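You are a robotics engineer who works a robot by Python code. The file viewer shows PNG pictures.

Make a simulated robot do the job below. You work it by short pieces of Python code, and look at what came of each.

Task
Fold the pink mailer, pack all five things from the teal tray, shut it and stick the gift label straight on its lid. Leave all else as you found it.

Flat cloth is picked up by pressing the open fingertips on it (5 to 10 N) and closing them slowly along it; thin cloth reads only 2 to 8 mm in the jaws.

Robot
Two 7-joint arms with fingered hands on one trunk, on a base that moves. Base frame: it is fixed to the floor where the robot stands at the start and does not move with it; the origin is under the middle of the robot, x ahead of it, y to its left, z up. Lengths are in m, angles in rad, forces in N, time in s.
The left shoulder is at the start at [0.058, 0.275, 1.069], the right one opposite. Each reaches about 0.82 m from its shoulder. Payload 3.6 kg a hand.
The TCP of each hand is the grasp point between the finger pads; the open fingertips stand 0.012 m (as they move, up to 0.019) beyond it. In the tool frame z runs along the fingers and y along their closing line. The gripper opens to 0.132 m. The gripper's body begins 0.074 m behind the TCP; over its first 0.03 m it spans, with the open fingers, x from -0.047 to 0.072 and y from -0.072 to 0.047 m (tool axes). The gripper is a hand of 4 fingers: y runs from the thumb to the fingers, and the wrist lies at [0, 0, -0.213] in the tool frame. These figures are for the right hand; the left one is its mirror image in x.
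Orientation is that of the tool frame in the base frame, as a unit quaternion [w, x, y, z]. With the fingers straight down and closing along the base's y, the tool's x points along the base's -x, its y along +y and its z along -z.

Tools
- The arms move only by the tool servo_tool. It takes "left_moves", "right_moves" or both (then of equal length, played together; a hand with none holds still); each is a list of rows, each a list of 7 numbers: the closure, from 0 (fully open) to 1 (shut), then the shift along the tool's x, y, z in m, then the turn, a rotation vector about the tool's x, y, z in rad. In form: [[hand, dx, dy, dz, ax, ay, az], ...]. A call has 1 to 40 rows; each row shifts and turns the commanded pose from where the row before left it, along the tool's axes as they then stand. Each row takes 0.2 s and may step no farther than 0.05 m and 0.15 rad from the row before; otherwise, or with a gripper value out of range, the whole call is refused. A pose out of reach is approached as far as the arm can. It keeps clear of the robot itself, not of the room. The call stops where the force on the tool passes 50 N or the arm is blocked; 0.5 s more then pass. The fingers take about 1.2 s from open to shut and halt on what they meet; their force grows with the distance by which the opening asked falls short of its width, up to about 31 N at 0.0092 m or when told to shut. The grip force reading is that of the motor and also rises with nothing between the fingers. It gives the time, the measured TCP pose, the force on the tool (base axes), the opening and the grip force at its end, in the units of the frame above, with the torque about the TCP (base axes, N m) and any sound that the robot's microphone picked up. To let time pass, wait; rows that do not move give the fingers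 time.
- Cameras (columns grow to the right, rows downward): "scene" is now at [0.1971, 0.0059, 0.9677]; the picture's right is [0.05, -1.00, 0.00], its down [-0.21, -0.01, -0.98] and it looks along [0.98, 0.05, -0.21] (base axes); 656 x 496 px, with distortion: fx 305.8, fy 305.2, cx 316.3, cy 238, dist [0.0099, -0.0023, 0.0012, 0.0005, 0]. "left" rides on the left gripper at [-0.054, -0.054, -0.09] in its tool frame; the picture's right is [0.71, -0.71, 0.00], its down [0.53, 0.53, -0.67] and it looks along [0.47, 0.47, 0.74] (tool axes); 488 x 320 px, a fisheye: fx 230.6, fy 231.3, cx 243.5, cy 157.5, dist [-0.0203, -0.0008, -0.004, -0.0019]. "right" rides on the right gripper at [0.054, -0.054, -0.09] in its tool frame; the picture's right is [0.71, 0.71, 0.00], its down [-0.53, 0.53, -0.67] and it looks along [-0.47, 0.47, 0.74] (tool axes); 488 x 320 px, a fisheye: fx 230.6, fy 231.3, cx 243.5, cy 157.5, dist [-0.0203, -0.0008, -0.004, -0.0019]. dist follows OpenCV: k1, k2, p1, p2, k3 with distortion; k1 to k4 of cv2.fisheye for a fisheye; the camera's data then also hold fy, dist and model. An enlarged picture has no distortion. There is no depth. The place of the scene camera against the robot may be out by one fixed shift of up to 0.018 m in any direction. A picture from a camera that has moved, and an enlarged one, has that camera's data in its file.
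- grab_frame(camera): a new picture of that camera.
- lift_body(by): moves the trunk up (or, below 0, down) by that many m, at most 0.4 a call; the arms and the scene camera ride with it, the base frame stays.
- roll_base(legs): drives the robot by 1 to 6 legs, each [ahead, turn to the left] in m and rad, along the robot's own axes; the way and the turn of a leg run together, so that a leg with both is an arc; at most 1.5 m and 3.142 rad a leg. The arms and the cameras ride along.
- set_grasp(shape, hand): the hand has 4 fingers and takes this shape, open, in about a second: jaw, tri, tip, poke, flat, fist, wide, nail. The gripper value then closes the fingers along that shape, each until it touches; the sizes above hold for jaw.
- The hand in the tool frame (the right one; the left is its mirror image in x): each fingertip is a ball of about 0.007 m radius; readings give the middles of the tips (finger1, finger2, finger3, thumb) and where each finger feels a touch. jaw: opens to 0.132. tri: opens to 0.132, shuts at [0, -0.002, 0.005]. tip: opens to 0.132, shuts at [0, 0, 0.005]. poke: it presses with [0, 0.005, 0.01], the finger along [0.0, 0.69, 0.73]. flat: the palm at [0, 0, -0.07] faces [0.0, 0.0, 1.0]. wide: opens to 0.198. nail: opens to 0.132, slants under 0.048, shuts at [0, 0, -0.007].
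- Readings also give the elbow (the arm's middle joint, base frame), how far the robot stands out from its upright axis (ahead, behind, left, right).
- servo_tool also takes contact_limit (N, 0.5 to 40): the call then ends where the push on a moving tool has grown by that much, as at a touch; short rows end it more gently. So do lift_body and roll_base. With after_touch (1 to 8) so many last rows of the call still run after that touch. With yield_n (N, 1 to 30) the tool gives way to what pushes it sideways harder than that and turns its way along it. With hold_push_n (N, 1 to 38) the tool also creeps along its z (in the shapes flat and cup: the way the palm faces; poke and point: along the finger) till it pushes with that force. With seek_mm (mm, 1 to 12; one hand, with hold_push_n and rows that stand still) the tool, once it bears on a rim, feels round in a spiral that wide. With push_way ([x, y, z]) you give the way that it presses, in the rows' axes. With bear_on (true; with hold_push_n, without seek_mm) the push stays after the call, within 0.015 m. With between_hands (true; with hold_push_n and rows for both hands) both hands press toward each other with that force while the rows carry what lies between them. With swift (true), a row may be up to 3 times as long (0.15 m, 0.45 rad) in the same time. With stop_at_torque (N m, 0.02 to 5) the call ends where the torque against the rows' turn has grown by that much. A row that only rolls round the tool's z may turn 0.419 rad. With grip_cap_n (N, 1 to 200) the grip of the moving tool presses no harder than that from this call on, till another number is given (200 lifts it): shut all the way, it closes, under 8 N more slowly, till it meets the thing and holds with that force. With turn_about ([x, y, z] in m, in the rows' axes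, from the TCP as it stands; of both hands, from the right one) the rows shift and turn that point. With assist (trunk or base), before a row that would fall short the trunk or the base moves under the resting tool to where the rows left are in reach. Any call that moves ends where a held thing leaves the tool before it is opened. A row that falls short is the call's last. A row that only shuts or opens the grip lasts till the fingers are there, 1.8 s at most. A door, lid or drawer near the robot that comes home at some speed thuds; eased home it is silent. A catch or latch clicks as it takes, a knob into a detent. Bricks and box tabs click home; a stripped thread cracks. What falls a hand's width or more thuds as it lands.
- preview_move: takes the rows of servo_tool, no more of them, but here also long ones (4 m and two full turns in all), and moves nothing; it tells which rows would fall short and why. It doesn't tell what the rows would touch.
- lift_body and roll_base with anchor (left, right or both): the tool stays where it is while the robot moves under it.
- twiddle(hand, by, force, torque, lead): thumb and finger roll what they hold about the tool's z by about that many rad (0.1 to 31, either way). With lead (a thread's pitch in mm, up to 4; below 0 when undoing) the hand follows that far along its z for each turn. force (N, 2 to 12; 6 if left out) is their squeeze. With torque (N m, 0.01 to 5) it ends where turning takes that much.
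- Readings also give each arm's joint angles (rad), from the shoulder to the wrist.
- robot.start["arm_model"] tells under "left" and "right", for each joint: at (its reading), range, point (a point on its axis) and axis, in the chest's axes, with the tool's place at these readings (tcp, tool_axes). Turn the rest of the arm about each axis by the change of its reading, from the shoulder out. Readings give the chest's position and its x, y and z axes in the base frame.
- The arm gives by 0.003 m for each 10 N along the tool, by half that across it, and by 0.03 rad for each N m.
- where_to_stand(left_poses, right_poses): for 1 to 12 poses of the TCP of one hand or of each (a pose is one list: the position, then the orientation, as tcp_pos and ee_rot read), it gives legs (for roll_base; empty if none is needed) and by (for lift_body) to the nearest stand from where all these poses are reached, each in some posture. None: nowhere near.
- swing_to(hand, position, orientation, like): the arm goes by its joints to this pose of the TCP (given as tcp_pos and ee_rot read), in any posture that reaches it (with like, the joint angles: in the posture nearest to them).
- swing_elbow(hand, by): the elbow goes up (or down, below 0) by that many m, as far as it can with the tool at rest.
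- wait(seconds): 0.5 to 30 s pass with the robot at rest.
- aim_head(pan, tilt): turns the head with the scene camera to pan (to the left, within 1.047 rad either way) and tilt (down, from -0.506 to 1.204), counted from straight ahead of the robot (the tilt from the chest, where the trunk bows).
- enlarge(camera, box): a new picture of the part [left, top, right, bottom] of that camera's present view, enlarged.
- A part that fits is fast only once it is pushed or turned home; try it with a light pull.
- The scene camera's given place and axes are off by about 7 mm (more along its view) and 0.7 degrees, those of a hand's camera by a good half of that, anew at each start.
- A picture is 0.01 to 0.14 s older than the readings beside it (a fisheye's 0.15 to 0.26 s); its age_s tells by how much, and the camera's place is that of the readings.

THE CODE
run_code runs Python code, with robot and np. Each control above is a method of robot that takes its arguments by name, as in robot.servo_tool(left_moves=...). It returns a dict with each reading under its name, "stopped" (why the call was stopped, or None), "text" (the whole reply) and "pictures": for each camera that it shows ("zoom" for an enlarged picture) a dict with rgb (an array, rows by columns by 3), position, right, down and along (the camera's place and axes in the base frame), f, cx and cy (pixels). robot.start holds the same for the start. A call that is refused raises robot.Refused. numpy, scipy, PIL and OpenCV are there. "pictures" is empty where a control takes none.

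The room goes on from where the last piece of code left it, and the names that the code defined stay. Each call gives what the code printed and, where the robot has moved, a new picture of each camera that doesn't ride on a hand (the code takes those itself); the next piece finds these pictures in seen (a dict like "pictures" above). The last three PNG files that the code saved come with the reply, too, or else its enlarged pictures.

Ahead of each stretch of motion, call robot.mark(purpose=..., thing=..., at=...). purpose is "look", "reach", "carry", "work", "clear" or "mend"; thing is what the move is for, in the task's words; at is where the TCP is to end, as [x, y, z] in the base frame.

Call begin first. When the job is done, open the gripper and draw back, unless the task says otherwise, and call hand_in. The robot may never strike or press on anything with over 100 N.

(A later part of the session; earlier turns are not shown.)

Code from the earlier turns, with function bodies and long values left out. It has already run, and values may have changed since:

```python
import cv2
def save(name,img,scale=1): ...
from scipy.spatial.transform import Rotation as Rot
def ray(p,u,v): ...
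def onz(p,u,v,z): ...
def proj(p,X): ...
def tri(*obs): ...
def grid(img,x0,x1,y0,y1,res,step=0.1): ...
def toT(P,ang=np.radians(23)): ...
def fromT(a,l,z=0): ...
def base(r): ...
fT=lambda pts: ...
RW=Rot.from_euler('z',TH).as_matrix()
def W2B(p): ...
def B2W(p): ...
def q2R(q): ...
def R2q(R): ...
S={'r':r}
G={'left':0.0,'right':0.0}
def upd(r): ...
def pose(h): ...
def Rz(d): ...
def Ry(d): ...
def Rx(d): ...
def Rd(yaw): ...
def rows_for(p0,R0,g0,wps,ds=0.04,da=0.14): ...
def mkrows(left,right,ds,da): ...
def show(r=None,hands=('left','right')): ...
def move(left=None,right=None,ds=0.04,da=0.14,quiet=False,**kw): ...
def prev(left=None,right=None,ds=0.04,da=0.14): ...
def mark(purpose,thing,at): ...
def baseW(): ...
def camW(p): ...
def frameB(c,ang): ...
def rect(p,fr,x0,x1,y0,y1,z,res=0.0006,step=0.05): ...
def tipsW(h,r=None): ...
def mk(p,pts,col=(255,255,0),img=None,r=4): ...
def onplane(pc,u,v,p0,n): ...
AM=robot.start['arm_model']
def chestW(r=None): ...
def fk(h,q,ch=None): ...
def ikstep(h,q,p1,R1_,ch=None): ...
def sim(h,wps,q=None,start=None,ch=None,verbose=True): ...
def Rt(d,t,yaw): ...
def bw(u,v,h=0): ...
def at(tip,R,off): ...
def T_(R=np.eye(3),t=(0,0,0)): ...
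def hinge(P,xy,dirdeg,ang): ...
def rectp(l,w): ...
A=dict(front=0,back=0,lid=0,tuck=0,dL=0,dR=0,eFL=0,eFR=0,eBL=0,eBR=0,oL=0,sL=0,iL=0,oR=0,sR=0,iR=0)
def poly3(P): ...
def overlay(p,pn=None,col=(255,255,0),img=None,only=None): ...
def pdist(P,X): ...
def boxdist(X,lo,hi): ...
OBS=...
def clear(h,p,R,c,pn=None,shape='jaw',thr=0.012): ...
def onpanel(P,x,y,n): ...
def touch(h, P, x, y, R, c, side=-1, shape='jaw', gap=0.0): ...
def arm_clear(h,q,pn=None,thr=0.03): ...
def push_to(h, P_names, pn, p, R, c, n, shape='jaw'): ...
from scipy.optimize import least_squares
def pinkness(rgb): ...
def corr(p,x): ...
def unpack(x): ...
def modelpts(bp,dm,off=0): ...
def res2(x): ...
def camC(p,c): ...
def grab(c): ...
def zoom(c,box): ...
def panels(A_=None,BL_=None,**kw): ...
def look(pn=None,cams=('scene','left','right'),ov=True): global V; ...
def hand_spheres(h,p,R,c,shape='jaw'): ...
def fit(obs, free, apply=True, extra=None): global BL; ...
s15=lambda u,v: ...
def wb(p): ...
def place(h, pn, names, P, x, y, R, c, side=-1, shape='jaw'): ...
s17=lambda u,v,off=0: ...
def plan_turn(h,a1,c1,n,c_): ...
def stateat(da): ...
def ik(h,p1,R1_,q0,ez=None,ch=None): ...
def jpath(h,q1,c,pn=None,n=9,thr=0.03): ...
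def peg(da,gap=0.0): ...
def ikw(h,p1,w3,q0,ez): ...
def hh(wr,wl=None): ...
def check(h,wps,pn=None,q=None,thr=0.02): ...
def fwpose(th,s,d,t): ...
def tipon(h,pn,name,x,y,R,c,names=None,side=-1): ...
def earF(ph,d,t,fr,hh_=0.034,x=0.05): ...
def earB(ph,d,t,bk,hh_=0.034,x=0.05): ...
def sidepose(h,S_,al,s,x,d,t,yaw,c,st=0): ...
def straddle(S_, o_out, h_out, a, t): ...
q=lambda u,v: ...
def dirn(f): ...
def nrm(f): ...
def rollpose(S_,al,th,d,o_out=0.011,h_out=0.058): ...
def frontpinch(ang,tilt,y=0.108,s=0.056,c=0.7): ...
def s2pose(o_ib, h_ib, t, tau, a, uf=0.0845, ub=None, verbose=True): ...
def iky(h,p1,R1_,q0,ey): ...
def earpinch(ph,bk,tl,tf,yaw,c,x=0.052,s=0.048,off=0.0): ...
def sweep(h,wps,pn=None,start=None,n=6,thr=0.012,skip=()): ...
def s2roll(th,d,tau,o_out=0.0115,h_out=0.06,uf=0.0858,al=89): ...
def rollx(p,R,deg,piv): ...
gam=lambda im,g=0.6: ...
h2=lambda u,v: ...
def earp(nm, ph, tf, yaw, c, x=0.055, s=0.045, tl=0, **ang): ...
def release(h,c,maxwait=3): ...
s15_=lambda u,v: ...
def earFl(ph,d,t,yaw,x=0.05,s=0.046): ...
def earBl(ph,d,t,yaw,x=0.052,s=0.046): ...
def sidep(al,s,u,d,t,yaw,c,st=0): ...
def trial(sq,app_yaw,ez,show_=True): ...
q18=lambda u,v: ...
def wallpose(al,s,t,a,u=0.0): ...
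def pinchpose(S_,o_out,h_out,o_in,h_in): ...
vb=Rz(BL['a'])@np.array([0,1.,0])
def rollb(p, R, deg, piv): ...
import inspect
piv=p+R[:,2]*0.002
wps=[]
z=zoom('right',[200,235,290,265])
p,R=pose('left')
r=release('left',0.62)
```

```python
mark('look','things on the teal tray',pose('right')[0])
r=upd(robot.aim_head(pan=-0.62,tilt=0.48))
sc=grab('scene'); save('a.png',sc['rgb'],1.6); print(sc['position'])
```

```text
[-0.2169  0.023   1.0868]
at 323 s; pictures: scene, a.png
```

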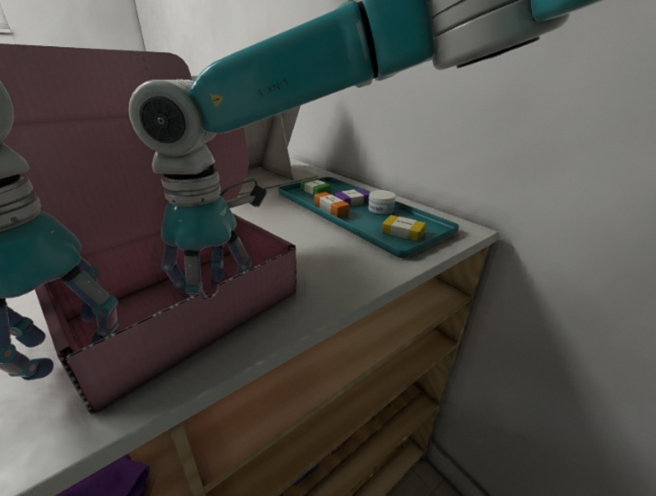

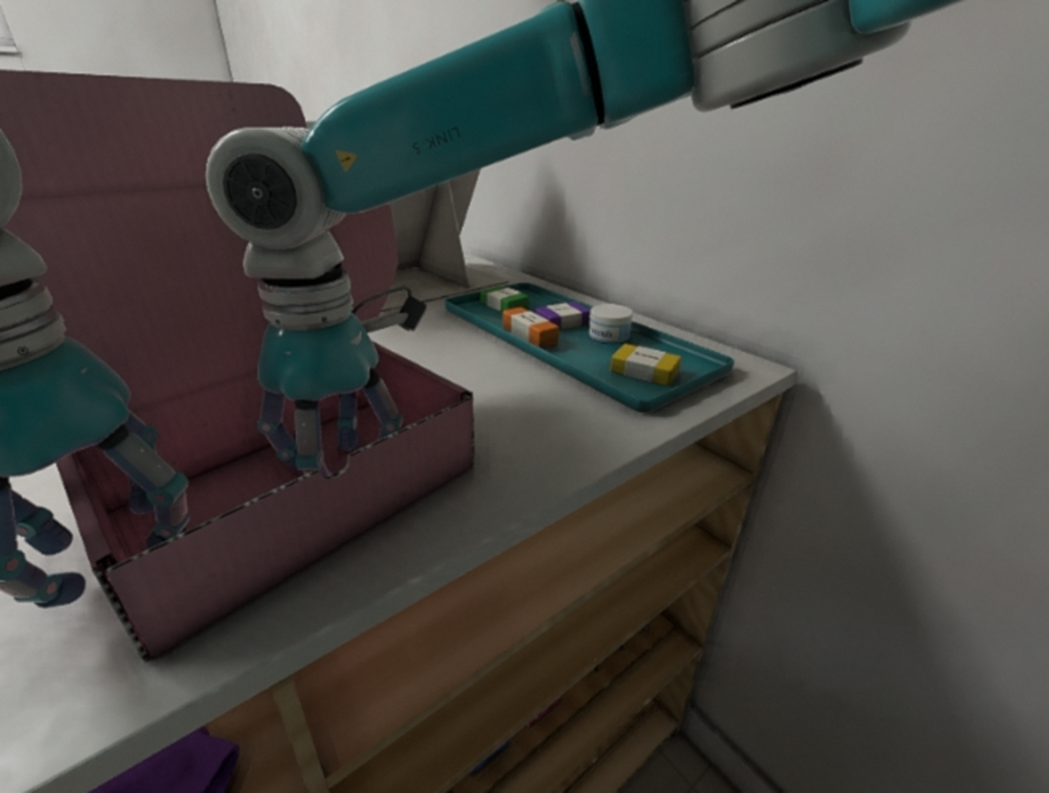

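```python
Z1=zoom('scene',[370,195,450,255]); Z2=zoom('scene',[335,172,415,232]); Z3=zoom('scene',[290,165,370,225])
save('a.png',gam(Z1['rgb'],0.8),1.6); save('b.png',gam(Z2['rgb'],0.8),1.6); save('c.png',gam(Z3['rgb'],0.8),1.6); print(Z1['rgb'].shape)
```

```text
(502, 656, 3)
at 323 s; pictures: a.png, b.png, c.png
```

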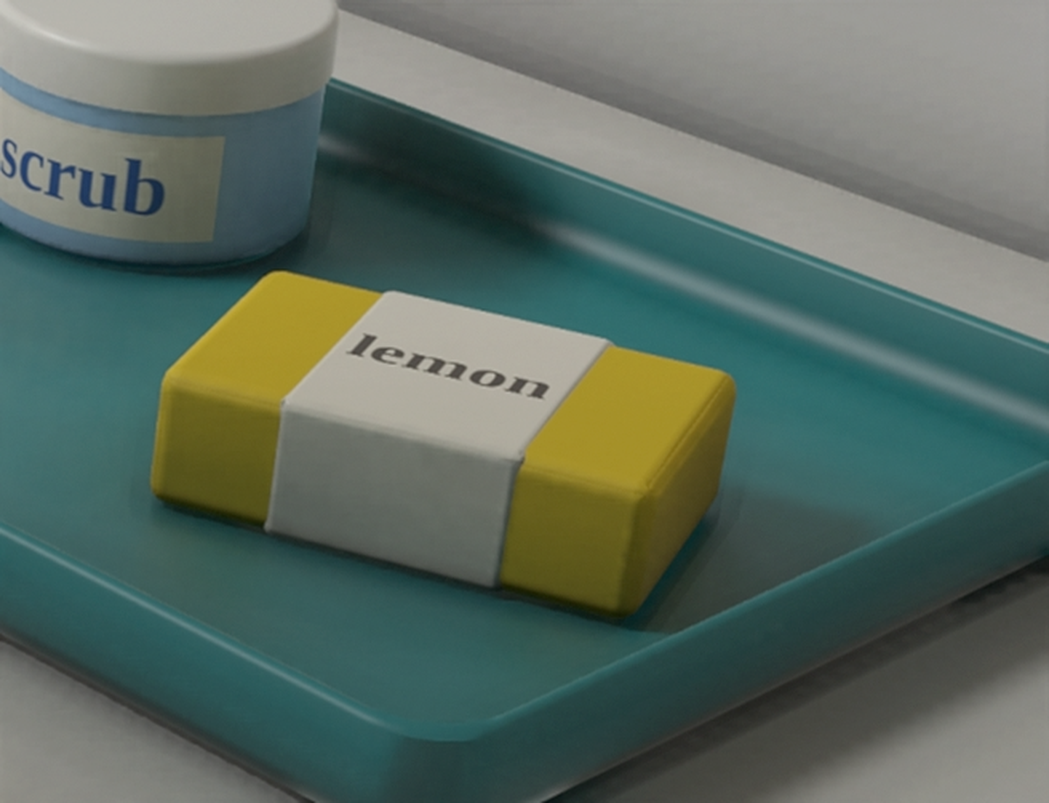

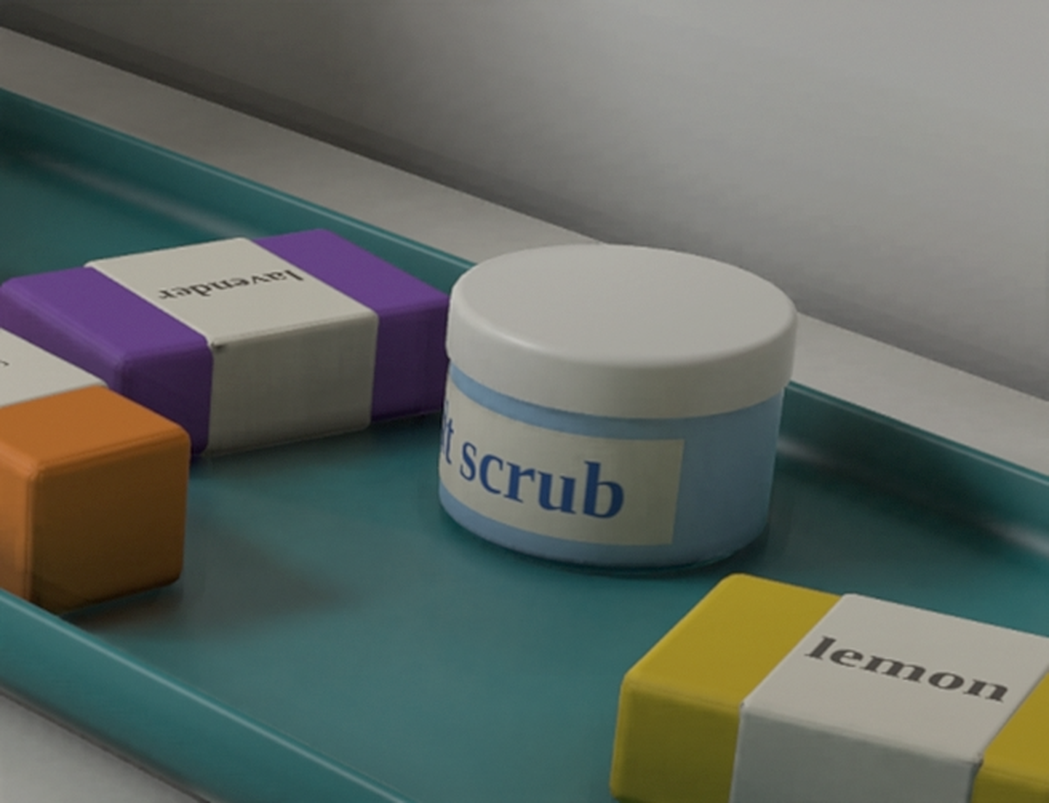

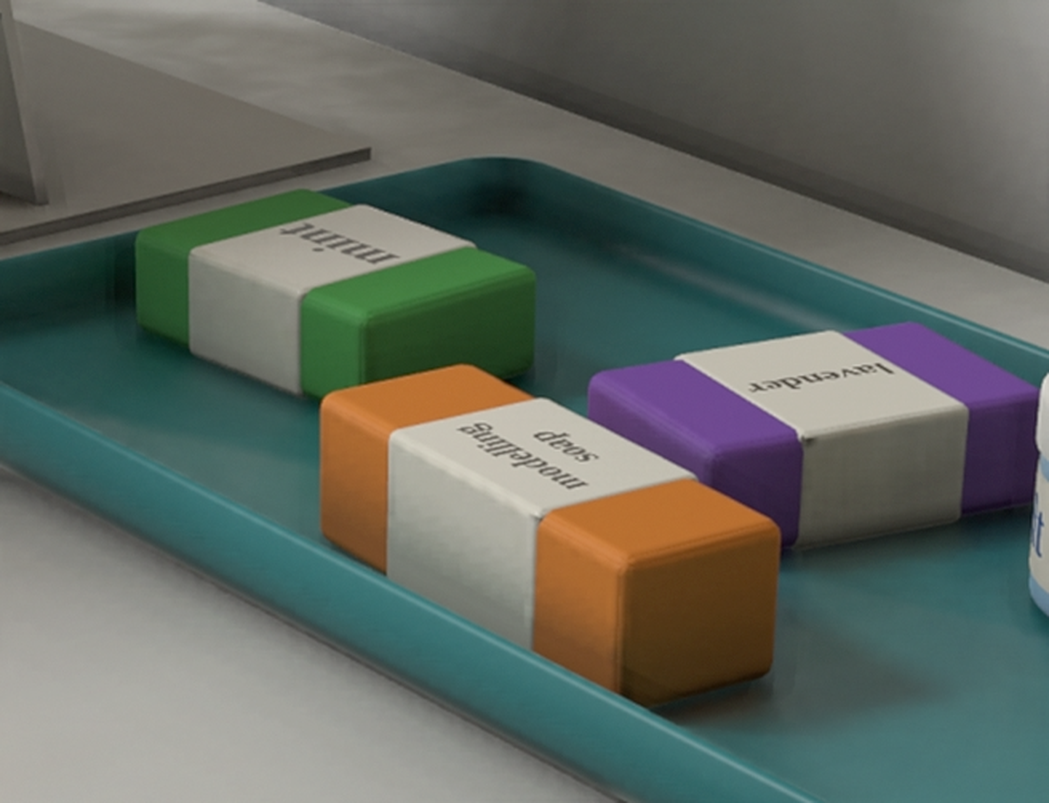

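```python
ZTR=0.8235
def cub(x,z0=None):
    cx,cy,yaw,l,w,h=x; z0=ZTR if z0 is None else z0
    c,s=np.cos(np.radians(yaw)),np.sin(np.radians(yaw)); e1=np.array([c,s,0]); e2=np.array([-s,c,0])
    return lambda a,b,k: np.array([cx,cy,z0])+e1*a*l/2+e2*b*w/2+np.array([0,0,k*h])
def fitcub(obs,x0,free=range(6),z0=None):
    x0=np.array(x0,float); free=list(free)
    def f(y):
        x=x0.copy(); x[free]=y; P=cub(x,z0)
        return np.concatenate([proj(p,P(*abk))[0]-np.array(uv) for p,abk,uv in obs])
    so=least_squares(f,x0[free],x_scale=np.array([.01,.01,5,.01,.01,.01])[free]); x=x0.copy(); x[free]=so.x
    print(x.round(4),'res',np.hypot(*so.fun.reshape(-1,2).T).round(1)); return x
Q=lambda u,v:(u/1.6,v/1.6)
IT={}
IT['lemon']=fitcub([(Z1,(1,1,1),Q(160,378)),(Z1,(1,-1,1),Q(272,266)),(Z1,(-1,-1,1),Q(740,373)),(Z1,(-1,1,1),Q(640,493)),(Z1,(1,1,0),Q(150,500)),(Z1,(-1,1,0),Q(628,622)),(Z1,(-1,-1,0),Q(720,495))],[0.1,-0.43,20,0.08,0.05,0.025])
IT['mint']=fitcub([(Z3,(1,1,1),Q(133,232)),(Z3,(1,-1,1),Q(310,187)),(Z3,(-1,-1,1),Q(538,266)),(Z3,(-1,1,1),Q(360,315)),(Z3,(1,1,0),Q(138,330)),(Z3,(-1,-1,0),Q(535,372))],[0.42,-0.43,0,0.08,0.05,0.025])
IT['orange']=fitcub([(Z3,(1,1,1),Q(318,397)),(Z3,(1,-1,1),Q(468,361)),(Z3,(-1,-1,1),Q(783,518)),(Z3,(-1,1,1),Q(622,562)),(Z3,(1,1,0),Q(322,545)),(Z3,(-1,-1,0),Q(773,677))],[0.3,-0.4,0,0.08,0.05,0.025])
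IT['lav']=fitcub([(Z3,(1,-1,1),Q(586,373)),(Z3,(-1,-1,1),Q(918,319)),(Z3,(1,1,1),Q(714,450)),(Z2,(-1,1,1),Q(458,296)),(Z3,(0.5,1,0),Q(800,548)),(Z3,(-0.5,1,0),Q(962,520)),(Z3,(0.5,1,1),Q(803,432)),(Z3,(-0.5,1,1),Q(967,407))],[0.3,-0.47,90,0.08,0.05,0.025])
# jar
b=onz(Z2,*Q(606,570),ZTR); print('jar front bottom',b)
for h in (0.036,0.04,0.044):
    pts=np.array([onz(Z2,*Q(*uv),ZTR+h) for uv in [(448,303),(797,312),(620,243),(620,368)]]); print(h,pts.mean(0).round(4),np.linalg.norm(pts[0]-pts[1]).round(4),np.linalg.norm(pts[2]-pts[3]).round(4), np.linalg.norm(pts.mean(0)[:2]-b[:2]).round(4))
print([onz(sc,u/1.6,v/1.6,0.836).round(3) for u,v in [(445,298),(522,281),(735,360),(643,405)]])
```

```text
[ 0.1067 -0.4187 21.5912  0.0692  0.0464  0.0195] res [1.1 2.2 0.5 4.9 2.4 2.4 2.5]
[ 0.3942 -0.4207  4.6587  0.0678  0.0452  0.0209] res [1.5 0.3 0.6 0.7 1.3 1. ]
[ 0.2688 -0.3723 -3.0489  0.0875  0.0314  0.0273] res [0.9 1.8 1.1 1.7 2.1 0.2]
[ 0.2819 -0.446  80.4328  0.0693  0.0432  0.0212] res [2.4 1.9 0.8 2.3 3.5 1.7 1.8 2.3]
jar front bottom [ 0.1887 -0.4463  0.8235]
0.036 [ 0.208  -0.465   0.8595] 0.0571 0.0615 0.0269
0.04 [ 0.2005 -0.4564  0.8635] 0.0561 0.0604 0.0156
0.044 [ 0.1931 -0.4478  0.8675] 0.0551 0.0593 0.0046
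[array([ 0.451, -0.344,  0.836]), array([ 0.456, -0.503,  0.836]), array([ 0.049, -0.51 ,  0.836]), array([ 0.043, -0.338,  0.836])]
at 323 s; pictures: none, as the robot has not moved
```

```python
Zh=zoom('scene',[0,190,150,400]); save('a.png',gam(Zh['rgb'],0.7),1.3)
Zr=zoom('scene',[145,170,275,310]); save('b.png',gam(Zr['rgb'],0.7),1.3)
```

```text
at 323 s; pictures: a.png, b.png
```

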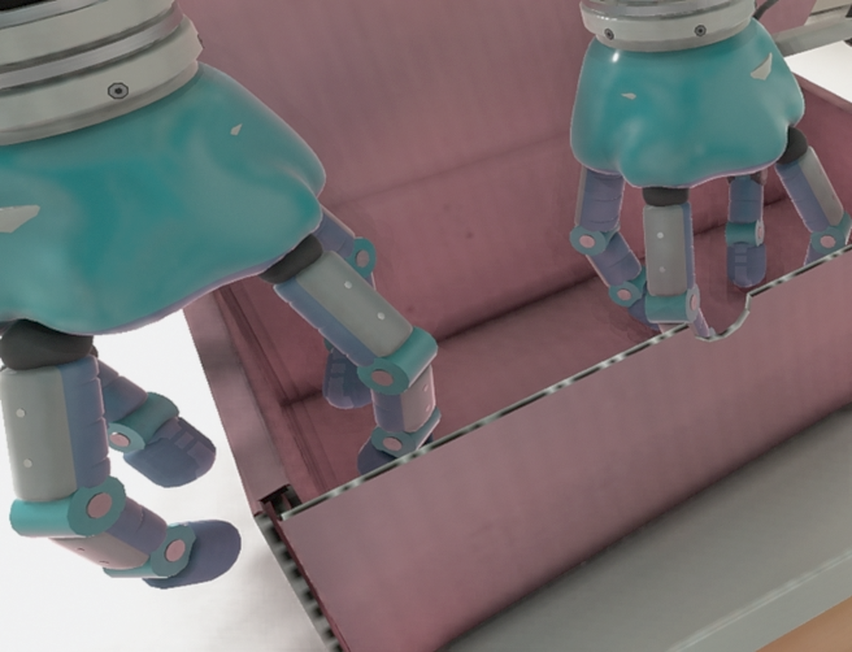

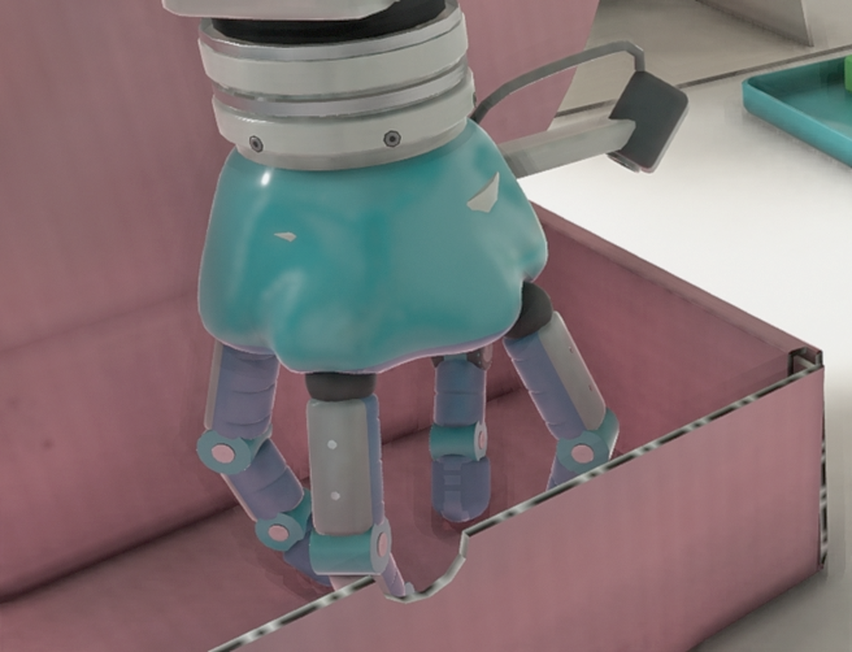

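```python
def inplane(pic,uv,h,d,off):
    p,R=pose(h); o,w=ray(pic,*uv); dd=R@np.array([d[0],d[1],0]); n=np.cross(R[:,2],dd)
    if n@(o-p)<0: n=-n
    t=((p+n*off-o)@n)/(w@n); X=o+w*t-p; return np.array([X@dd,X@R[:,2]]).round(4), round(abs(w@n),2)
for h,pic in(('left',Zh),('right',Zr)):
    p,R=pose(h); print(h,np.array(S['r'][h+'_fingertips']).round(3).tolist())
    for d in((1,0),(0,1),(-1,0),(0,-1)):
        rho=0.032 if h=='left' else 0.026
        print(d,(proj(pic,p+R@np.array([d[0]*rho,d[1]*rho,0.005]))[0]*1.3).round())
```

```text
left [[-0.032, 0.0, 0.005], [0.001, 0.032, 0.006], [0.031, -0.0, 0.005], [0.0, -0.033, 0.005]]
(1, 0) [354. 390.]
(0, 1) [388. 460.]
(-1, 0) [213. 547.]
(0, -1) [192. 463.]
right [[0.028, 0.001, 0.005], [0.0, 0.028, 0.006], [-0.026, -0.0, 0.005], [-0.0, -0.027, 0.005]]
(1, 0) [524. 555.]
(0, 1) [407. 613.]
(-1, 0) [345. 555.]
(0, -1) [460. 504.]
at 323 s; pictures: none, as the robot has not moved
```

```python
k=1.3
print('left f(-1,0): PIP',inplane(Zh,(100/k,503/k),'left',(-1,0),0.009),'DIP',inplane(Zh,(175/k,551/k),'left',(-1,0),0.009),'base',inplane(Zh,(45/k,345/k),'left',(-1,0),0.0),'tip',inplane(Zh,(213/k,553/k),'left',(-1,0),0.0))
print('left f(0,1): PIP',inplane(Zh,(383/k,378/k),'left',(0,1),0.009),'DIP',inplane(Zh,(393/k,442/k),'left',(0,1),0.009),'base',inplane(Zh,(290/k,262/k),'left',(0,1),0.0))
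print('right (-1,0): PIP',inplane(Zr,(222/k,452/k),'right',(-1,0),0.009),'DIP',inplane(Zr,(277/k,532/k),'right',(-1,0),0.009))
print('right (1,0): PIP',inplane(Zr,(582/k,453/k),'right',(1,0),0.009),'base',inplane(Zr,(525/k,308/k),'right',(1,0),0.0))
def fing(rho):
    zt=0.005;b=np.array([0.036,-0.088]);t=np.array([rho,zt]); dd=np.linalg.norm(t-b); e=(t-b)/dd
    return b+(t-b)*0.56+np.array([e[1],-e[0]])*np.sqrt(max(0.0505**2-dd**2/4,0))
print(fing(0.032),fing(0.026),fing(0.046))
```

```text
left f(-1,0): PIP (array([ 0.0533, -0.0393]), np.float64(0.7)) DIP (array([ 0.0465, -0.0121]), np.float64(0.67)) base (array([ 0.0363, -0.0762]), np.float64(0.74)) tip (array([0.0329, 0.0064]), np.float64(0.65))
left f(0,1): PIP (array([ 0.0526, -0.0381]), np.float64(0.6)) DIP (array([ 0.0458, -0.0123]), np.float64(0.57)) base (array([ 0.0343, -0.0736]), np.float64(0.63))
right (-1,0): PIP (array([ 0.0488, -0.0364]), np.float64(0.76)) DIP (array([ 0.0393, -0.0098]), np.float64(0.74))
right (1,0): PIP (array([ 0.0487, -0.0362]), np.float64(0.82)) base (array([ 0.0359, -0.0759]), np.float64(0.86))
[ 0.0533 -0.0351] [ 0.0493 -0.0339] [ 0.0605 -0.038 ]
at 323 s; pictures: none, as the robot has not moved
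```

```python
def R2q(R):
    q=Rot.from_matrix(R).as_quat(); return [q[3],q[0],q[1],q[2]]
def PB(p,R): return [*map(float,W2B(np.array(p))),*map(float,R2q(RW@R))]
poses=[PB([0.394,-0.421,0.836],Rd(50)),PB([0.282,-0.446,0.836],Rd(35)),PB([0.107,-0.419,0.836],Rd(66)),PB([0.127,-0.022,0.836],Rd(54))]
r=robot.where_to_stand(right_poses=poses); print(r.get('text'))
r=robot.where_to_stand(right_poses=poses[1:]); print(r.get('text'))
print(baseW())
```

```text
legs: [[0.0, -1.107], [0.3354, 0.0], [0.0, 2.677]]
by: 0.0
legs: [[0.0, -1.107], [0.1677, 0.0], [0.0, 1.368]]
by: -0.2
(np.float64(-0.39280861847808207), np.float64(0.0898888630157483), np.float64(-0.5633936609763737))
at 323 s; pictures: scene
```

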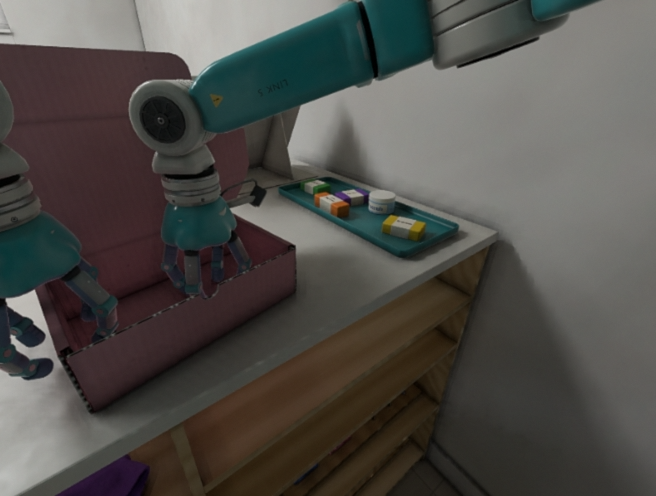

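```python
from scipy.optimize import minimize
import itertools, time
_r=[0.007,0.014,0.026,0.032,0.046,0.06,0.073]
def fpts(r):
    P=np.array([np.interp(r,_r,[.036,.041,.0487,.053,.061,.064,.062]),np.interp(r,_r,[-.034,-.035,-.0363,-.0387,-.042,-.044,-.043])])
    D=np.array([np.interp(r,_r,[.02,.027,.0393,.046,.058,.067,.071]),np.interp(r,_r,[-.009,-.009,-.010,-.012,-.014,-.016,-.017])])
    return np.array([[r,0.005],(D+[r,0.005])/2,D,(D+P)/2,P,(P+[0.0355,-0.076])/2])
DIM={'s':(0.069,0.046,0.021),'o':(0.0875,0.0314,0.0273),'j':(0.057,0.057,0.036)}
def sdf(kind,c,th,X,z0=0):
    l,w,h=DIM[kind]; d=X[:,:2]-c
    if kind=='j': a=np.hypot(*d.T)-l/2
    else:
        cs,sn=np.cos(th),np.sin(th); q_=np.abs(np.c_[d[:,0]*cs+d[:,1]*sn,-d[:,0]*sn+d[:,1]*cs])-[l/2-.003,w/2-.003]
        a=np.hypot(*np.maximum(q_,0).T)+np.minimum(q_.max(1),0)-.003
    b=X[:,2]-(z0+h)
    return np.hypot(np.maximum(a,0),np.maximum(b,0))+np.minimum(np.maximum(a,b),0)
def outline(kind,c,th):
    l,w,h=DIM[kind]
    if kind=='j': a=np.linspace(0,2*np.pi,16,endpoint=False); P=np.c_[np.cos(a),np.sin(a)]*l/2
    else: P=np.array([[a*(l/2-.001*abs(b)),b*(w/2-.001*abs(a))] for a,b in[(1,1),(1,0),(1,-1),(.5,-1),(0,-1),(-.5,-1),(-1,-1),(-1,0),(-1,1),(-.5,1),(0,1),(.5,1)]])
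    cs,sn=np.cos(th),np.sin(th); return np.c_[P@np.array([[cs,sn],[-sn,cs]])+c,np.full(len(P),0.01)]
TIPH={'s':0.012,'o':0.018,'j':0.029}
def handpts(kind,c,th,d,opened):
    l,w,h=DIM[kind]; hc=c-d*np.array([np.cos(th),np.sin(th)]); X=[]
    rs=(w/2+0.007)*(1 if kind=='j' else 2**.5)
    for k,a in enumerate((45,-45,135,-135)):
        r=rs+0.004 if opened else (rs if k<2 or kind=='j' else min(rs,(l/2-d+0.007)*2**.5))
        F=fpts(r); a=th+np.radians(a); X.append(np.c_[hc[0]+F[:,0]*np.cos(a),hc[1]+F[:,0]*np.sin(a),TIPH[kind]+0.005-F[:,1]])
    return np.vstack(X),hc
def margins(order,x):
    x=x.reshape(-1,4); m=[]
    for i,k in enumerate(order):
        c=x[i,:2]/100; th=x[i,2]; d=x[i,3]/100
        O=outline(k,c,th)
        m+=[0.0745-0.006-O[:,0],O[:,0]+0.0745+0.002,0.1065-0.005-np.abs(O[:,1])]
        for op in(0,1):
            X,hc=handpts(k,c,th,d,op); e=0.002*op
            m+=[0.0745+0.07*X[:,2]-0.008-X[:,0]+e,X[:,0]+0.0745+0.04*X[:,2]-0.008+e,0.1065-0.008-np.abs(X[:,1])+e]
            for j in range(i): m.append(sdf(order[j],x[j,:2]/100,x[j,2],X)-0.0075+e)
        for j in range(i): m+=[sdf(order[j],x[j,:2]/100,x[j,2],O)+0.001,sdf(k,c,th,outline(order[j],x[j,:2]/100,x[j,2]))+0.001]
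    return np.concatenate(m)*100
def opt(order,x0):
    bnd=sum([[(-5,5),(-8,8),(-7,7),(0,{'s':2.2,'o':2.5,'j':0.0}[k])] for k in order],[])
    def f(x):
        m=margins(order,x); mn=m.min(); return -(mn-np.log(np.exp(-(m-mn)*25).sum())/25)
    so=minimize(f,x0,method='L-BFGS-B',bounds=bnd,options=dict(maxiter=40)); return margins(order,so.x).min(),so.x
t=time.time(); x0=np.array([[-3,-5,3.14,1.5],[-3,1,3.14,1.5],[-3,6,3.14,1.5],[2.5,-4,0,0],[3,4,1.57,1]]).ravel()
print(opt('sssjo',x0),time.time()-t)
```

```text
(np.float64(-0.32869363627413656), array([-3.1125, -5.9898,  3.139 ,  1.5883, -3.1455,  0.6841,  3.4892,  1.7143, -3.6951,  5.8259,  3.0888,  1.2032,  2.8753, -3.9415, -0.0784,
        0.    ,  3.4506,  4.048 ,  1.5672,  0.9836])) 9.176424503326416
at 323 s; pictures: none, as the robot has not moved
```

```python
rng=np.random.default_rng(0)
def cands(k,N):
    l,w,h=DIM[k]; dmax={'s':.024,'o':.026,'j':0.}[k]
    hc=np.c_[rng.uniform(-.028,.032,N),rng.uniform(-.062,.062,N)]; th=rng.integers(0,4,N)*np.pi/2+rng.normal(0,0.25,N); d=rng.uniform(0,dmax,N)
    c=hc+d[:,None]*np.c_[np.cos(th),np.sin(th)]
    O=np.array([outline(k,c[i],th[i]) for i in range(N)])
    X0=np.array([handpts(k,c[i],th[i],d[i],0)[0] for i in range(N)]); X1=np.array([handpts(k,c[i],th[i],d[i],1)[0] for i in range(N)])
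    m=np.min([(0.0745-0.006-O[...,0]).min(1),(O[...,0]+0.0765).min(1),(0.1015-np.abs(O[...,1])).min(1)]+sum([[(0.0665+0.07*X[...,2]-X[...,0]+e).min(1),(X[...,0]+0.0665+0.04*X[...,2]+e).min(1),(0.0985-np.abs(X[...,1])+e).min(1)] for X,e in((X0,0),(X1,.002))],[]),axis=0)
    ok=m>0.001; idx=[0,1,2,6,7,8,12,13,14,18,19,20]
    return dict(k=k,c=c[ok],th=th[ok],d=d[ok],O=O[ok],X0=X0[ok][:,idx],X1=X1[ok][:,idx],m=m[ok])
t=time.time(); CD={k:cands(k,n) for k,n in(('s',9000),('o',5000),('j',2500))}; print({k:len(v['m']) for k,v in CD.items()},time.time()-t)
def after(k0,i,k1):
    a=CD[k0]; b=CD[k1]; N=len(b['m'])
    f=lambda X: sdf(k0,a['c'][i],a['th'][i],X.reshape(-1,3)).reshape(N,-1).min(1)
    return np.min([f(b['X0'])-0.0075,f(b['X1'])-0.0055,f(b['O'])+0.001,np.hypot(*(b['c']-a['c'][i]).T)-0.03],axis=0)
from functools import lru_cache
after=lru_cache(maxsize=40000)(after)
def dfs(order,thr,tries):
    for _ in range(tries):
        M={k:CD[k]['m'].copy() for k in set(order)}; sol=[];mm=[]
        for n,k in enumerate(order):
            ok=np.where(M[k]>thr)[0]
            if not len(ok): break
            wgt=np.exp(np.hypot(*CD[k]['c'][ok].T)/0.008) if n<len(order)-1 else np.exp(M[k][ok]/0.0002)
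            i=rng.choice(ok,p=wgt/wgt.sum()); sol.append(i); mm.append(M[k][i])
            for k1 in set(order[n+1:]): M[k1]=np.minimum(M[k1],after(k,int(i),k1))
        else: yield min(mm),sol
res={}
for order in('sssj','sssoj','sosjs','sossj','ssosj','sssjo'):
    t=time.time(); best=max(dfs(order,0.001,250),default=None); res[order]=best
    print(order,best and round(best[0],4),best and [(CD[k]['c'][i].round(3).tolist(),round(np.degrees(CD[k]['th'][i])),round(CD[k]['d'][i],3)) for k,i in zip(order,best[1])],round(time.time()-t))
```

```text
{'s': 4701, 'o': 3055, 'j': 1753} 8.380568742752075
sssj None None 15
sssoj None None 16
sosjs None None 14
sossj None None 12
ssosj None None 9
sssjo None None 7
at 323 s; pictures: none, as the robot has not moved
```

```python
for order,thr in(('ssj',0.004),('ssoj',0.002),('ssjo',0.002)):
    t=time.time(); sols=sorted(dfs(order,thr,300),reverse=True)[:3]
    for best in sols: print(order,round(best[0],4),[(CD[k]['c'][i].round(3).tolist(),round(np.degrees(CD[k]['th'][i])),round(CD[k]['d'][i],3)) for k,i in zip(order,best[1])],round(time.time()-t))
x0=np.array([[-3.7,-5,3.14,2.0],[-3.7,1.5,3.14,2.0],[3.1,-5,-1.57,0.5],[2.7,5.2,0,0]]).ravel()
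print(margins('ssoj',x0).min(), opt('ssoj',x0))
```

```text
-0.04891515325892975 (np.float64(0.31277675618888984), array([-3.8872, -5.1355,  3.144 ,  2.0145, -3.8322,  2.0029,  3.1648,  1.9468,  2.9827, -5.3107, -1.5707,  0.1752,  2.8605,  5.1661,  0.0084,
        0.    ]))
at 323 s; pictures: none, as the robot has not moved
```

```python
OBS['tray']=([0.04,-0.512,0.8],[0.46,-0.336,0.838])
def unit(a): return np.array([np.cos(np.radians(a)),np.sin(np.radians(a)),0])
cr=lambda r:(0.073-r)/0.066
pl,Rl=pose('left'); pr,Rr=pose('right')
it=IT['lemon']; hc=np.array([it[0],it[1],0])+0.02*unit(it[2]); yw=it[2]+45
up=np.array([0,0,1.])
WR=[(pr+up*0.045,Rr,0.7,2),(np.array([0.132,-0.075,0.925]),Rd(55),0.7,2),(np.array([0.128,-0.12,0.945]),Rd(56),0.68,2),(np.array([0.125,-0.30,0.945]),Rd(63),0.4,5),(hc+[0,0.035,0.925],Rd(yw-1),cr(0.054),2),(hc+[0,0,0.90],Rd(yw),cr(0.054),2)]
WL=[(pl+up*0.035,Rl,0.62,2),(pl+[-0.003,0.003,0.07],Rl,0.62,2),(np.array([0.08,0.125,0.955]),Rl,0.62,2),(np.array([-0.03,0.27,0.985]),Rt(10,15,120),0.62,8)]
sweep('right',WR); sweep('left',WL); check('right',WR); check('left',WL); prev(left=WL,right=WR)
print(np.array(AM['right']['range']))
```

```text
leg 0 [ 0.135 -0.06   0.881] [(7, 'base+/thtip'), (10, 'table/thtip')]
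  leg 1 [ 0.132 -0.075  0.925] []
  leg 2 [ 0.128 -0.12   0.945] []
  leg 3 [ 0.125 -0.3    0.945] []
  leg 4 [ 0.125 -0.376  0.925] []
  leg 5 [ 0.125 -0.411  0.9  ] []
  leg 0 [0.108 0.089 0.893] [(9, 'eFR-/f1tip'), (9, 'eBR-/thtip'), (9, 'oR-/thtip'), (9, 'iR-/f2tip')]
  leg 1 [0.105 0.092 0.928] [(10, 'eFR-/f1tip'), (9, 'eBR-/thtip'), (9, 'oR-/thtip'), (9, 'sR-/f2tip'), (8, 'iR-/f2tip')]
  leg 2 [0.08  0.125 0.955] []
  leg 3 [-0.03   0.27   0.985] []
right elbow [-0.05 -0.27  1.17] wrist [ 0.14 -0.06  1.09] min elbow y -0.27 err 0.000 [ 1.36  0.59 -1.46  1.26 -1.6   1.3   1.54]
      [ 0.135 -0.06   0.881] [] [] Rbody/Lbody 67
right elbow [-0.06 -0.29  1.2 ] wrist [ 0.13 -0.07  1.14] min elbow y -0.29 err 0.000 [ 1.42  0.68 -1.44  1.36 -1.56  1.36  1.55]
      [ 0.132 -0.075  0.925] [] [] Rbody/Lbody 84
right elbow [-0.07 -0.32  1.21] wrist [ 0.13 -0.12  1.16] min elbow y -0.32 err 0.000 [ 1.41  0.81 -1.42  1.44 -1.54  1.38  1.49]
      [ 0.128 -0.12   0.945] [] [] Rf3/Lbody 126
right elbow [-0.14 -0.41  1.22] wrist [ 0.12 -0.3   1.16] min elbow y -0.41 err 0.000 [ 1.3   1.15 -1.4   1.4  -1.49  1.34  0.97]
      [ 0.125 -0.3    0.945] [] [] Rf3/Lbody 290
right elbow [-0.15 -0.42  1.21] wrist [ 0.13 -0.38  1.14] min elbow y -0.42 err 0.000 [ 1.22  1.2  -1.4   1.24 -1.45  1.3   0.7 ]
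      [ 0.125 -0.376  0.925] [] [] Rf3/Lbody 361
right elbow [-0.15 -0.42  1.2 ] wrist [ 0.13 -0.41  1.11] min elbow y -0.42 err 0.000 [ 1.17  1.18 -1.4   1.12 -1.44  1.26  0.56]
      [ 0.125 -0.411  0.9  ] [] [] Rf3/Lf2 395
left elbow [-0.05  0.34  1.12] wrist [0.11 0.1  1.11] min elbow y 0.34 err 0.000 [ 1.28  0.22 -1.14  1.11 -1.9   1.51  2.02]
      [0.108 0.089 0.893] ['eFR-/f1tip 9', 'eBR-/thtip 9', 'oR-/thtip 9', 'sR+/f2 12', 'iR-/f2tip 9'] [] Rbody/Lbody 68
left elbow [-0.05  0.35  1.14] wrist [0.1  0.1  1.14] min elbow y 0.35 err 0.000 [ 1.32  0.26 -1.11  1.18 -1.87  1.57  2.06]
      [0.105 0.092 0.928] [] [] Rbody/Lf3 71
left elbow [-0.05  0.4   1.14] wrist [0.08 0.14 1.17] min elbow y 0.37 err 0.000 [ 1.29  0.4  -1.07  1.44 -1.83  1.64  2.16]
      [0.08  0.125 0.955] [] [] Rbody/Lf3 104
left elbow [-0.1   0.55  1.17] wrist [-0.08  0.26  1.19] min elbow y 0.42 err 0.000 [ 1.17  0.91 -1.09  2.34 -1.94  1.73  2.12]
      [-0.03   0.27   0.985] [] [] Rwrist/Lf3 271
15 rows: every row is in reach
left fingertips at the last pose, as now bent (base frame): [[1.365, 0.106, 0.974], [1.358, 0.151, 0.969], [1.315, 0.145, 0.98], [1.321, 0.101, 0.985]]
right fingertips at the last pose, as now bent (base frame): [[0.933, 0.721, 0.882], [0.96, 0.693, 0.881], [0.933, 0.668, 0.882], [0.906, 0.694, 0.882]]
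[[-1.1519  2.9671]
 [-0.4014  2.5656]
 [-2.5656  2.5656]
 [ 0.0349  2.5133]
 [-2.8623  2.8623]
 [-2.0071  2.0071]
 [-3.002   3.002 ]]
at 323 s; pictures: scene
```

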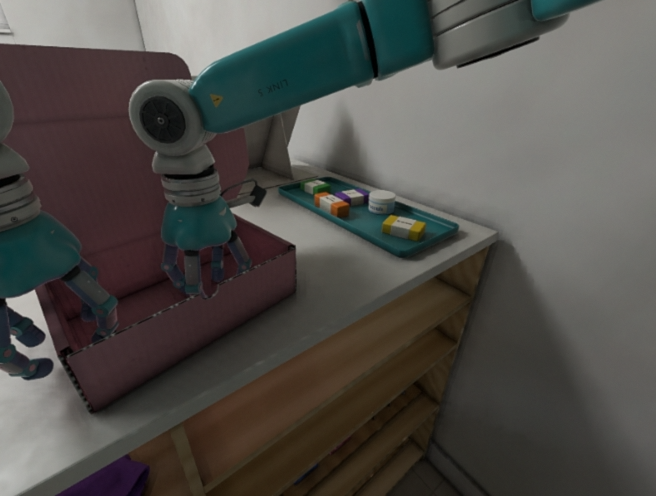

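```python
WR=[(w[0]+up*(0.008 if i>0 else 0),)+tuple(w[1:]) for i,w in enumerate(WR)]
WL[-1]=(np.array([0.03,0.245,0.975]),Rd(130),0.62,6)
mark('reach','lemon soap',hc+[0,0,0.836])
r=move(left=WL,right=WR)
look(panels(),ov=False)
```

```text
t 326.9 stopped: None
left p [0.029  0.246  0.9727] z [ 0.  0. -1.] y [-0.77 -0.64  0.  ] F [0.2 0.7 0.1] gap 0.0506 gf 0.1 elb [-0.07  0.52  1.15] q [ 1.18  0.78 -1.03  1.9  -1.74  1.71  2.  ]
right p [ 0.1242 -0.4132  0.8927] z [-0.  0. -1.] y [-0.92  0.4   0.01] F [-0.3 -0.1  0.2] gap 0.0913 gf 0.1 elb [-0.15 -0.43  1.19] q [ 1.14  1.18 -1.37  1.14 -1.45  1.26  0.57]
  > left joints allow a turn about the tool's z of: [4.887, -1.047]
  > right joints allow a turn about the tool's z of: [2.443, -3.491]
  > stops so far: 1
at 327 s; pictures: scene, a.png, b.png
```

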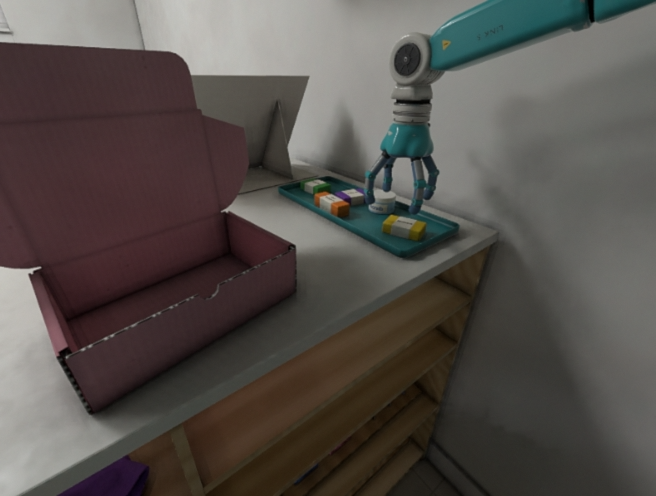

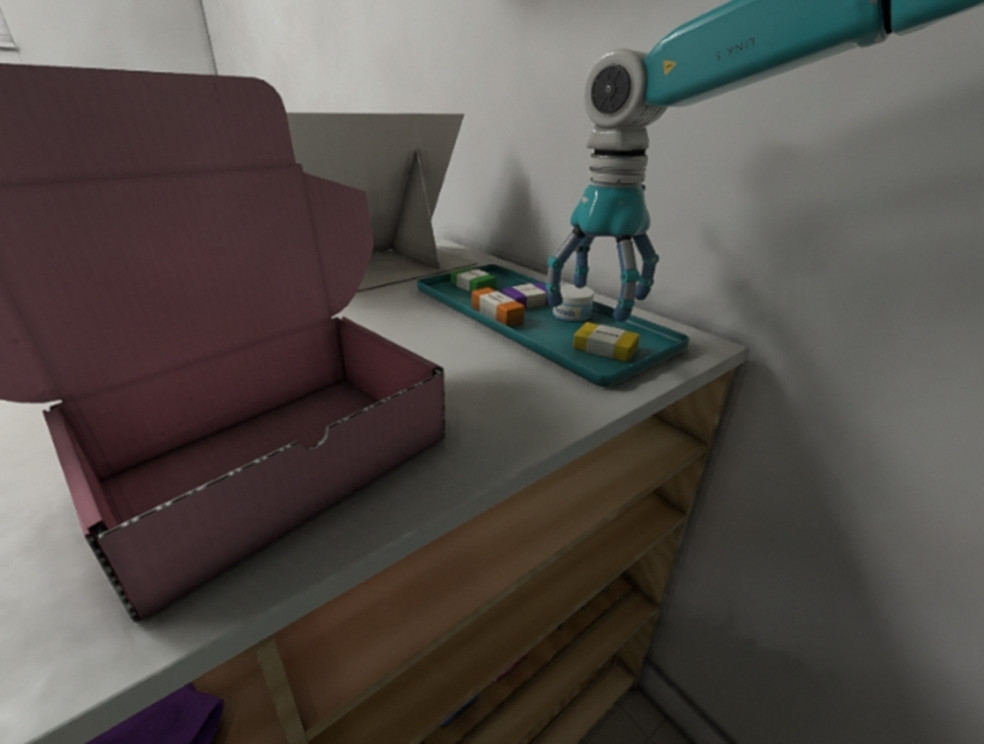

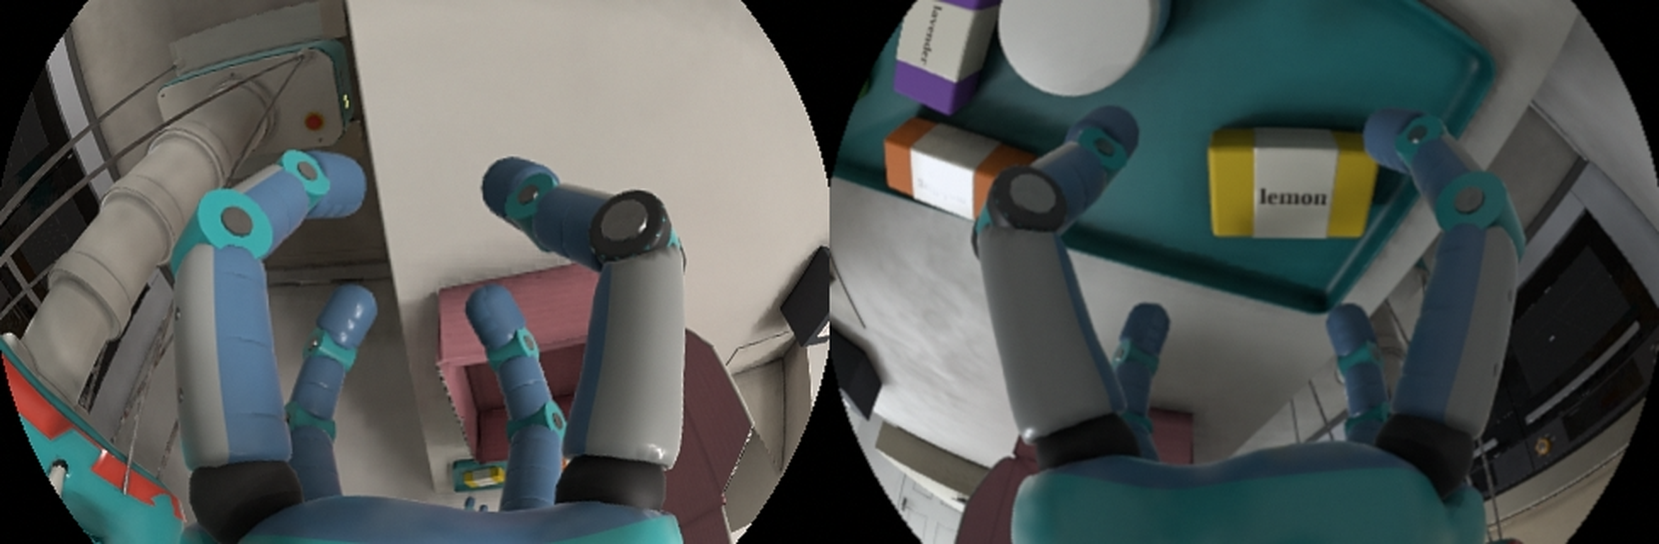

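```python
IT['jar']=np.array([0.208,-0.465,0,0.057,0.057,0.036])
def drawit(pic,img,x,z0=None,col=(255,0,0),jar=False,k=1):
    P=cub(x,z0)
    if jar:
        a=np.linspace(0,2*np.pi,40); E=[np.array([P(np.cos(t),np.sin(t),hh_) for t in a]) for hh_ in(0,1)]
    else:
        cs=[(1,1),(1,-1),(-1,-1),(-1,1),(1,1)]; E=[np.array([P(a,b,1) for a,b in cs])]+[np.array([P(a,b,0),P(a,b,1)]) for a,b in cs[:4]]
    for e in E:
        pts=np.vstack([np.linspace(e[i],e[i+1],6) for i in range(len(e)-1)])
        if ((pts-pic['position'])@pic['along']).min()<0.005: continue
        cv2.polylines(img,[((proj(pic,pts)+0.5)*k*16-8).astype(np.int32)],False,col,1,cv2.LINE_AA,4)
    return img
def showit(pic,names,k=2,g=0.8,z0=None):
    img=cv2.resize(gam(pic['rgb'],g),None,fx=k,fy=k,interpolation=cv2.INTER_CUBIC)
    for n in names: drawit(pic,img,IT[n],z0,jar=n=='jar',k=k)
    return img
R1z=zoom('right',[200,50,340,160]); R2z=zoom('right',[20,0,220,140])
save('a.png',showit(R1z,['lemon'])); save('b.png',showit(R2z,['orange','lav','jar']))
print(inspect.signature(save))
```

```text
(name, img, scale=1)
at 327 s; pictures: a.png, b.png
```

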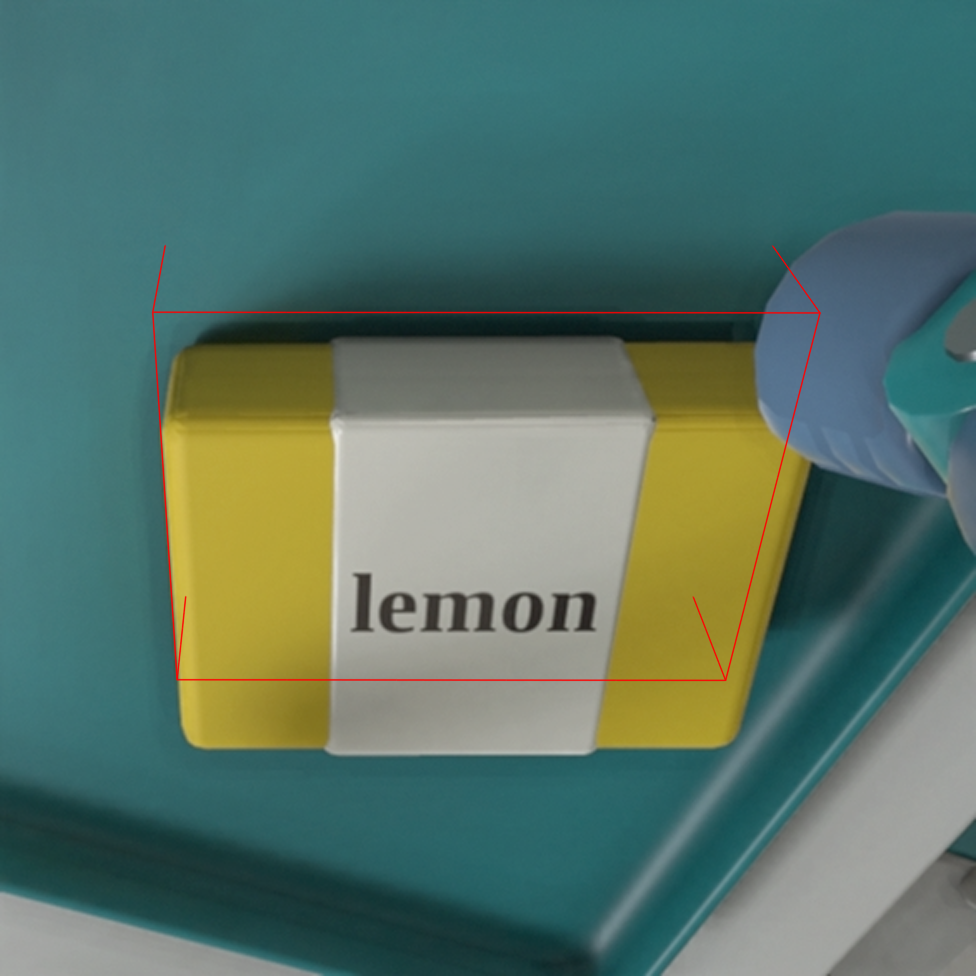

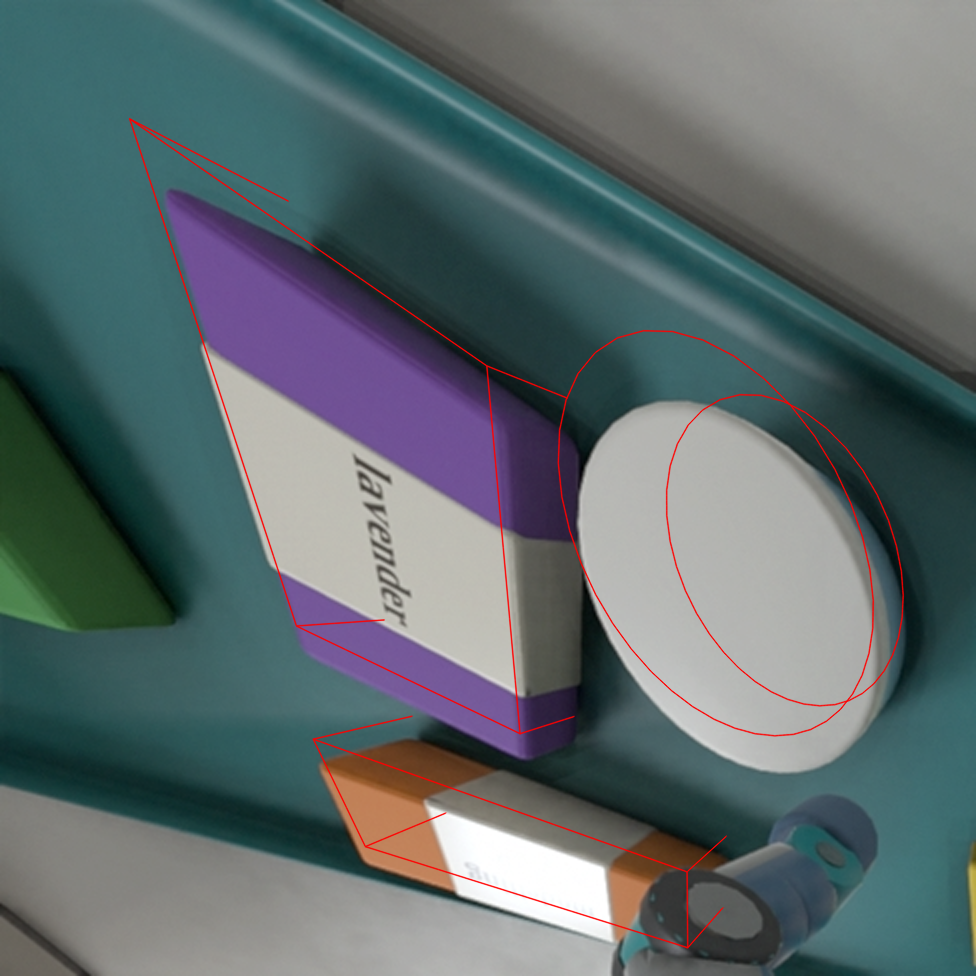

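```python
Zt=zoom('scene',[355,160,445,228]); img=cv2.resize(gam(Zt['rgb'],0.8),None,fx=1.5,fy=1.5,interpolation=cv2.INTER_CUBIC)
def drawtips(pic,img,h,k):
    for X in tipsW(h):
        uv=proj(pic,X)[0]; rr=0.007*pic['f']/np.linalg.norm(X-pic['position'])
        cv2.circle(img,(int((uv[0]+.5)*k),int((uv[1]+.5)*k)),int(rr*k),(255,255,0),1,cv2.LINE_AA)
    return img
save('a.png',drawtips(Zt,img,'right',1.5))
img=cv2.resize(gam(V['right']['rgb'],0.8),None,fx=2.5,fy=2.5,interpolation=cv2.INTER_CUBIC); save('b.png',drawtips(V['right'],img,'right',2.5))
H=lambda u,v:(u/2,v/2)
obsH=[(R1z,(1,-1,1),H(160,420)),(R1z,(1,1,1),H(183,750)),(R1z,(-1,1,1),H(738,746)),(R1z,(1,-1,0),H(174,344)),(R1z,(0.48,-1,1),H(331,419)),(R1z,(-0.48,-1,1),H(655,418)),(R1z,(0.48,-1,0),H(332,343)),(R1z,(-0.48,-1,0),H(624,342))]
for z0 in(0.8235,0.821,0.819): x=fitcub(obsH,IT['lemon'],z0=z0)
```

```text
[ 0.1007 -0.4093 21.8644  0.0727  0.0455  0.0202] res [0.3 0.7 0.9 0.9 1.5 0.2 0.9 0.8]
[ 0.0999 -0.4081 21.8644  0.0738  0.0462  0.0205] res [0.3 0.7 0.9 0.9 1.5 0.2 0.9 0.8]
[ 0.0992 -0.4072 21.8644  0.0747  0.0468  0.0207] res [0.3 0.7 0.9 0.9 1.5 0.2 0.9 0.8]
at 327 s; pictures: a.png, b.png
```

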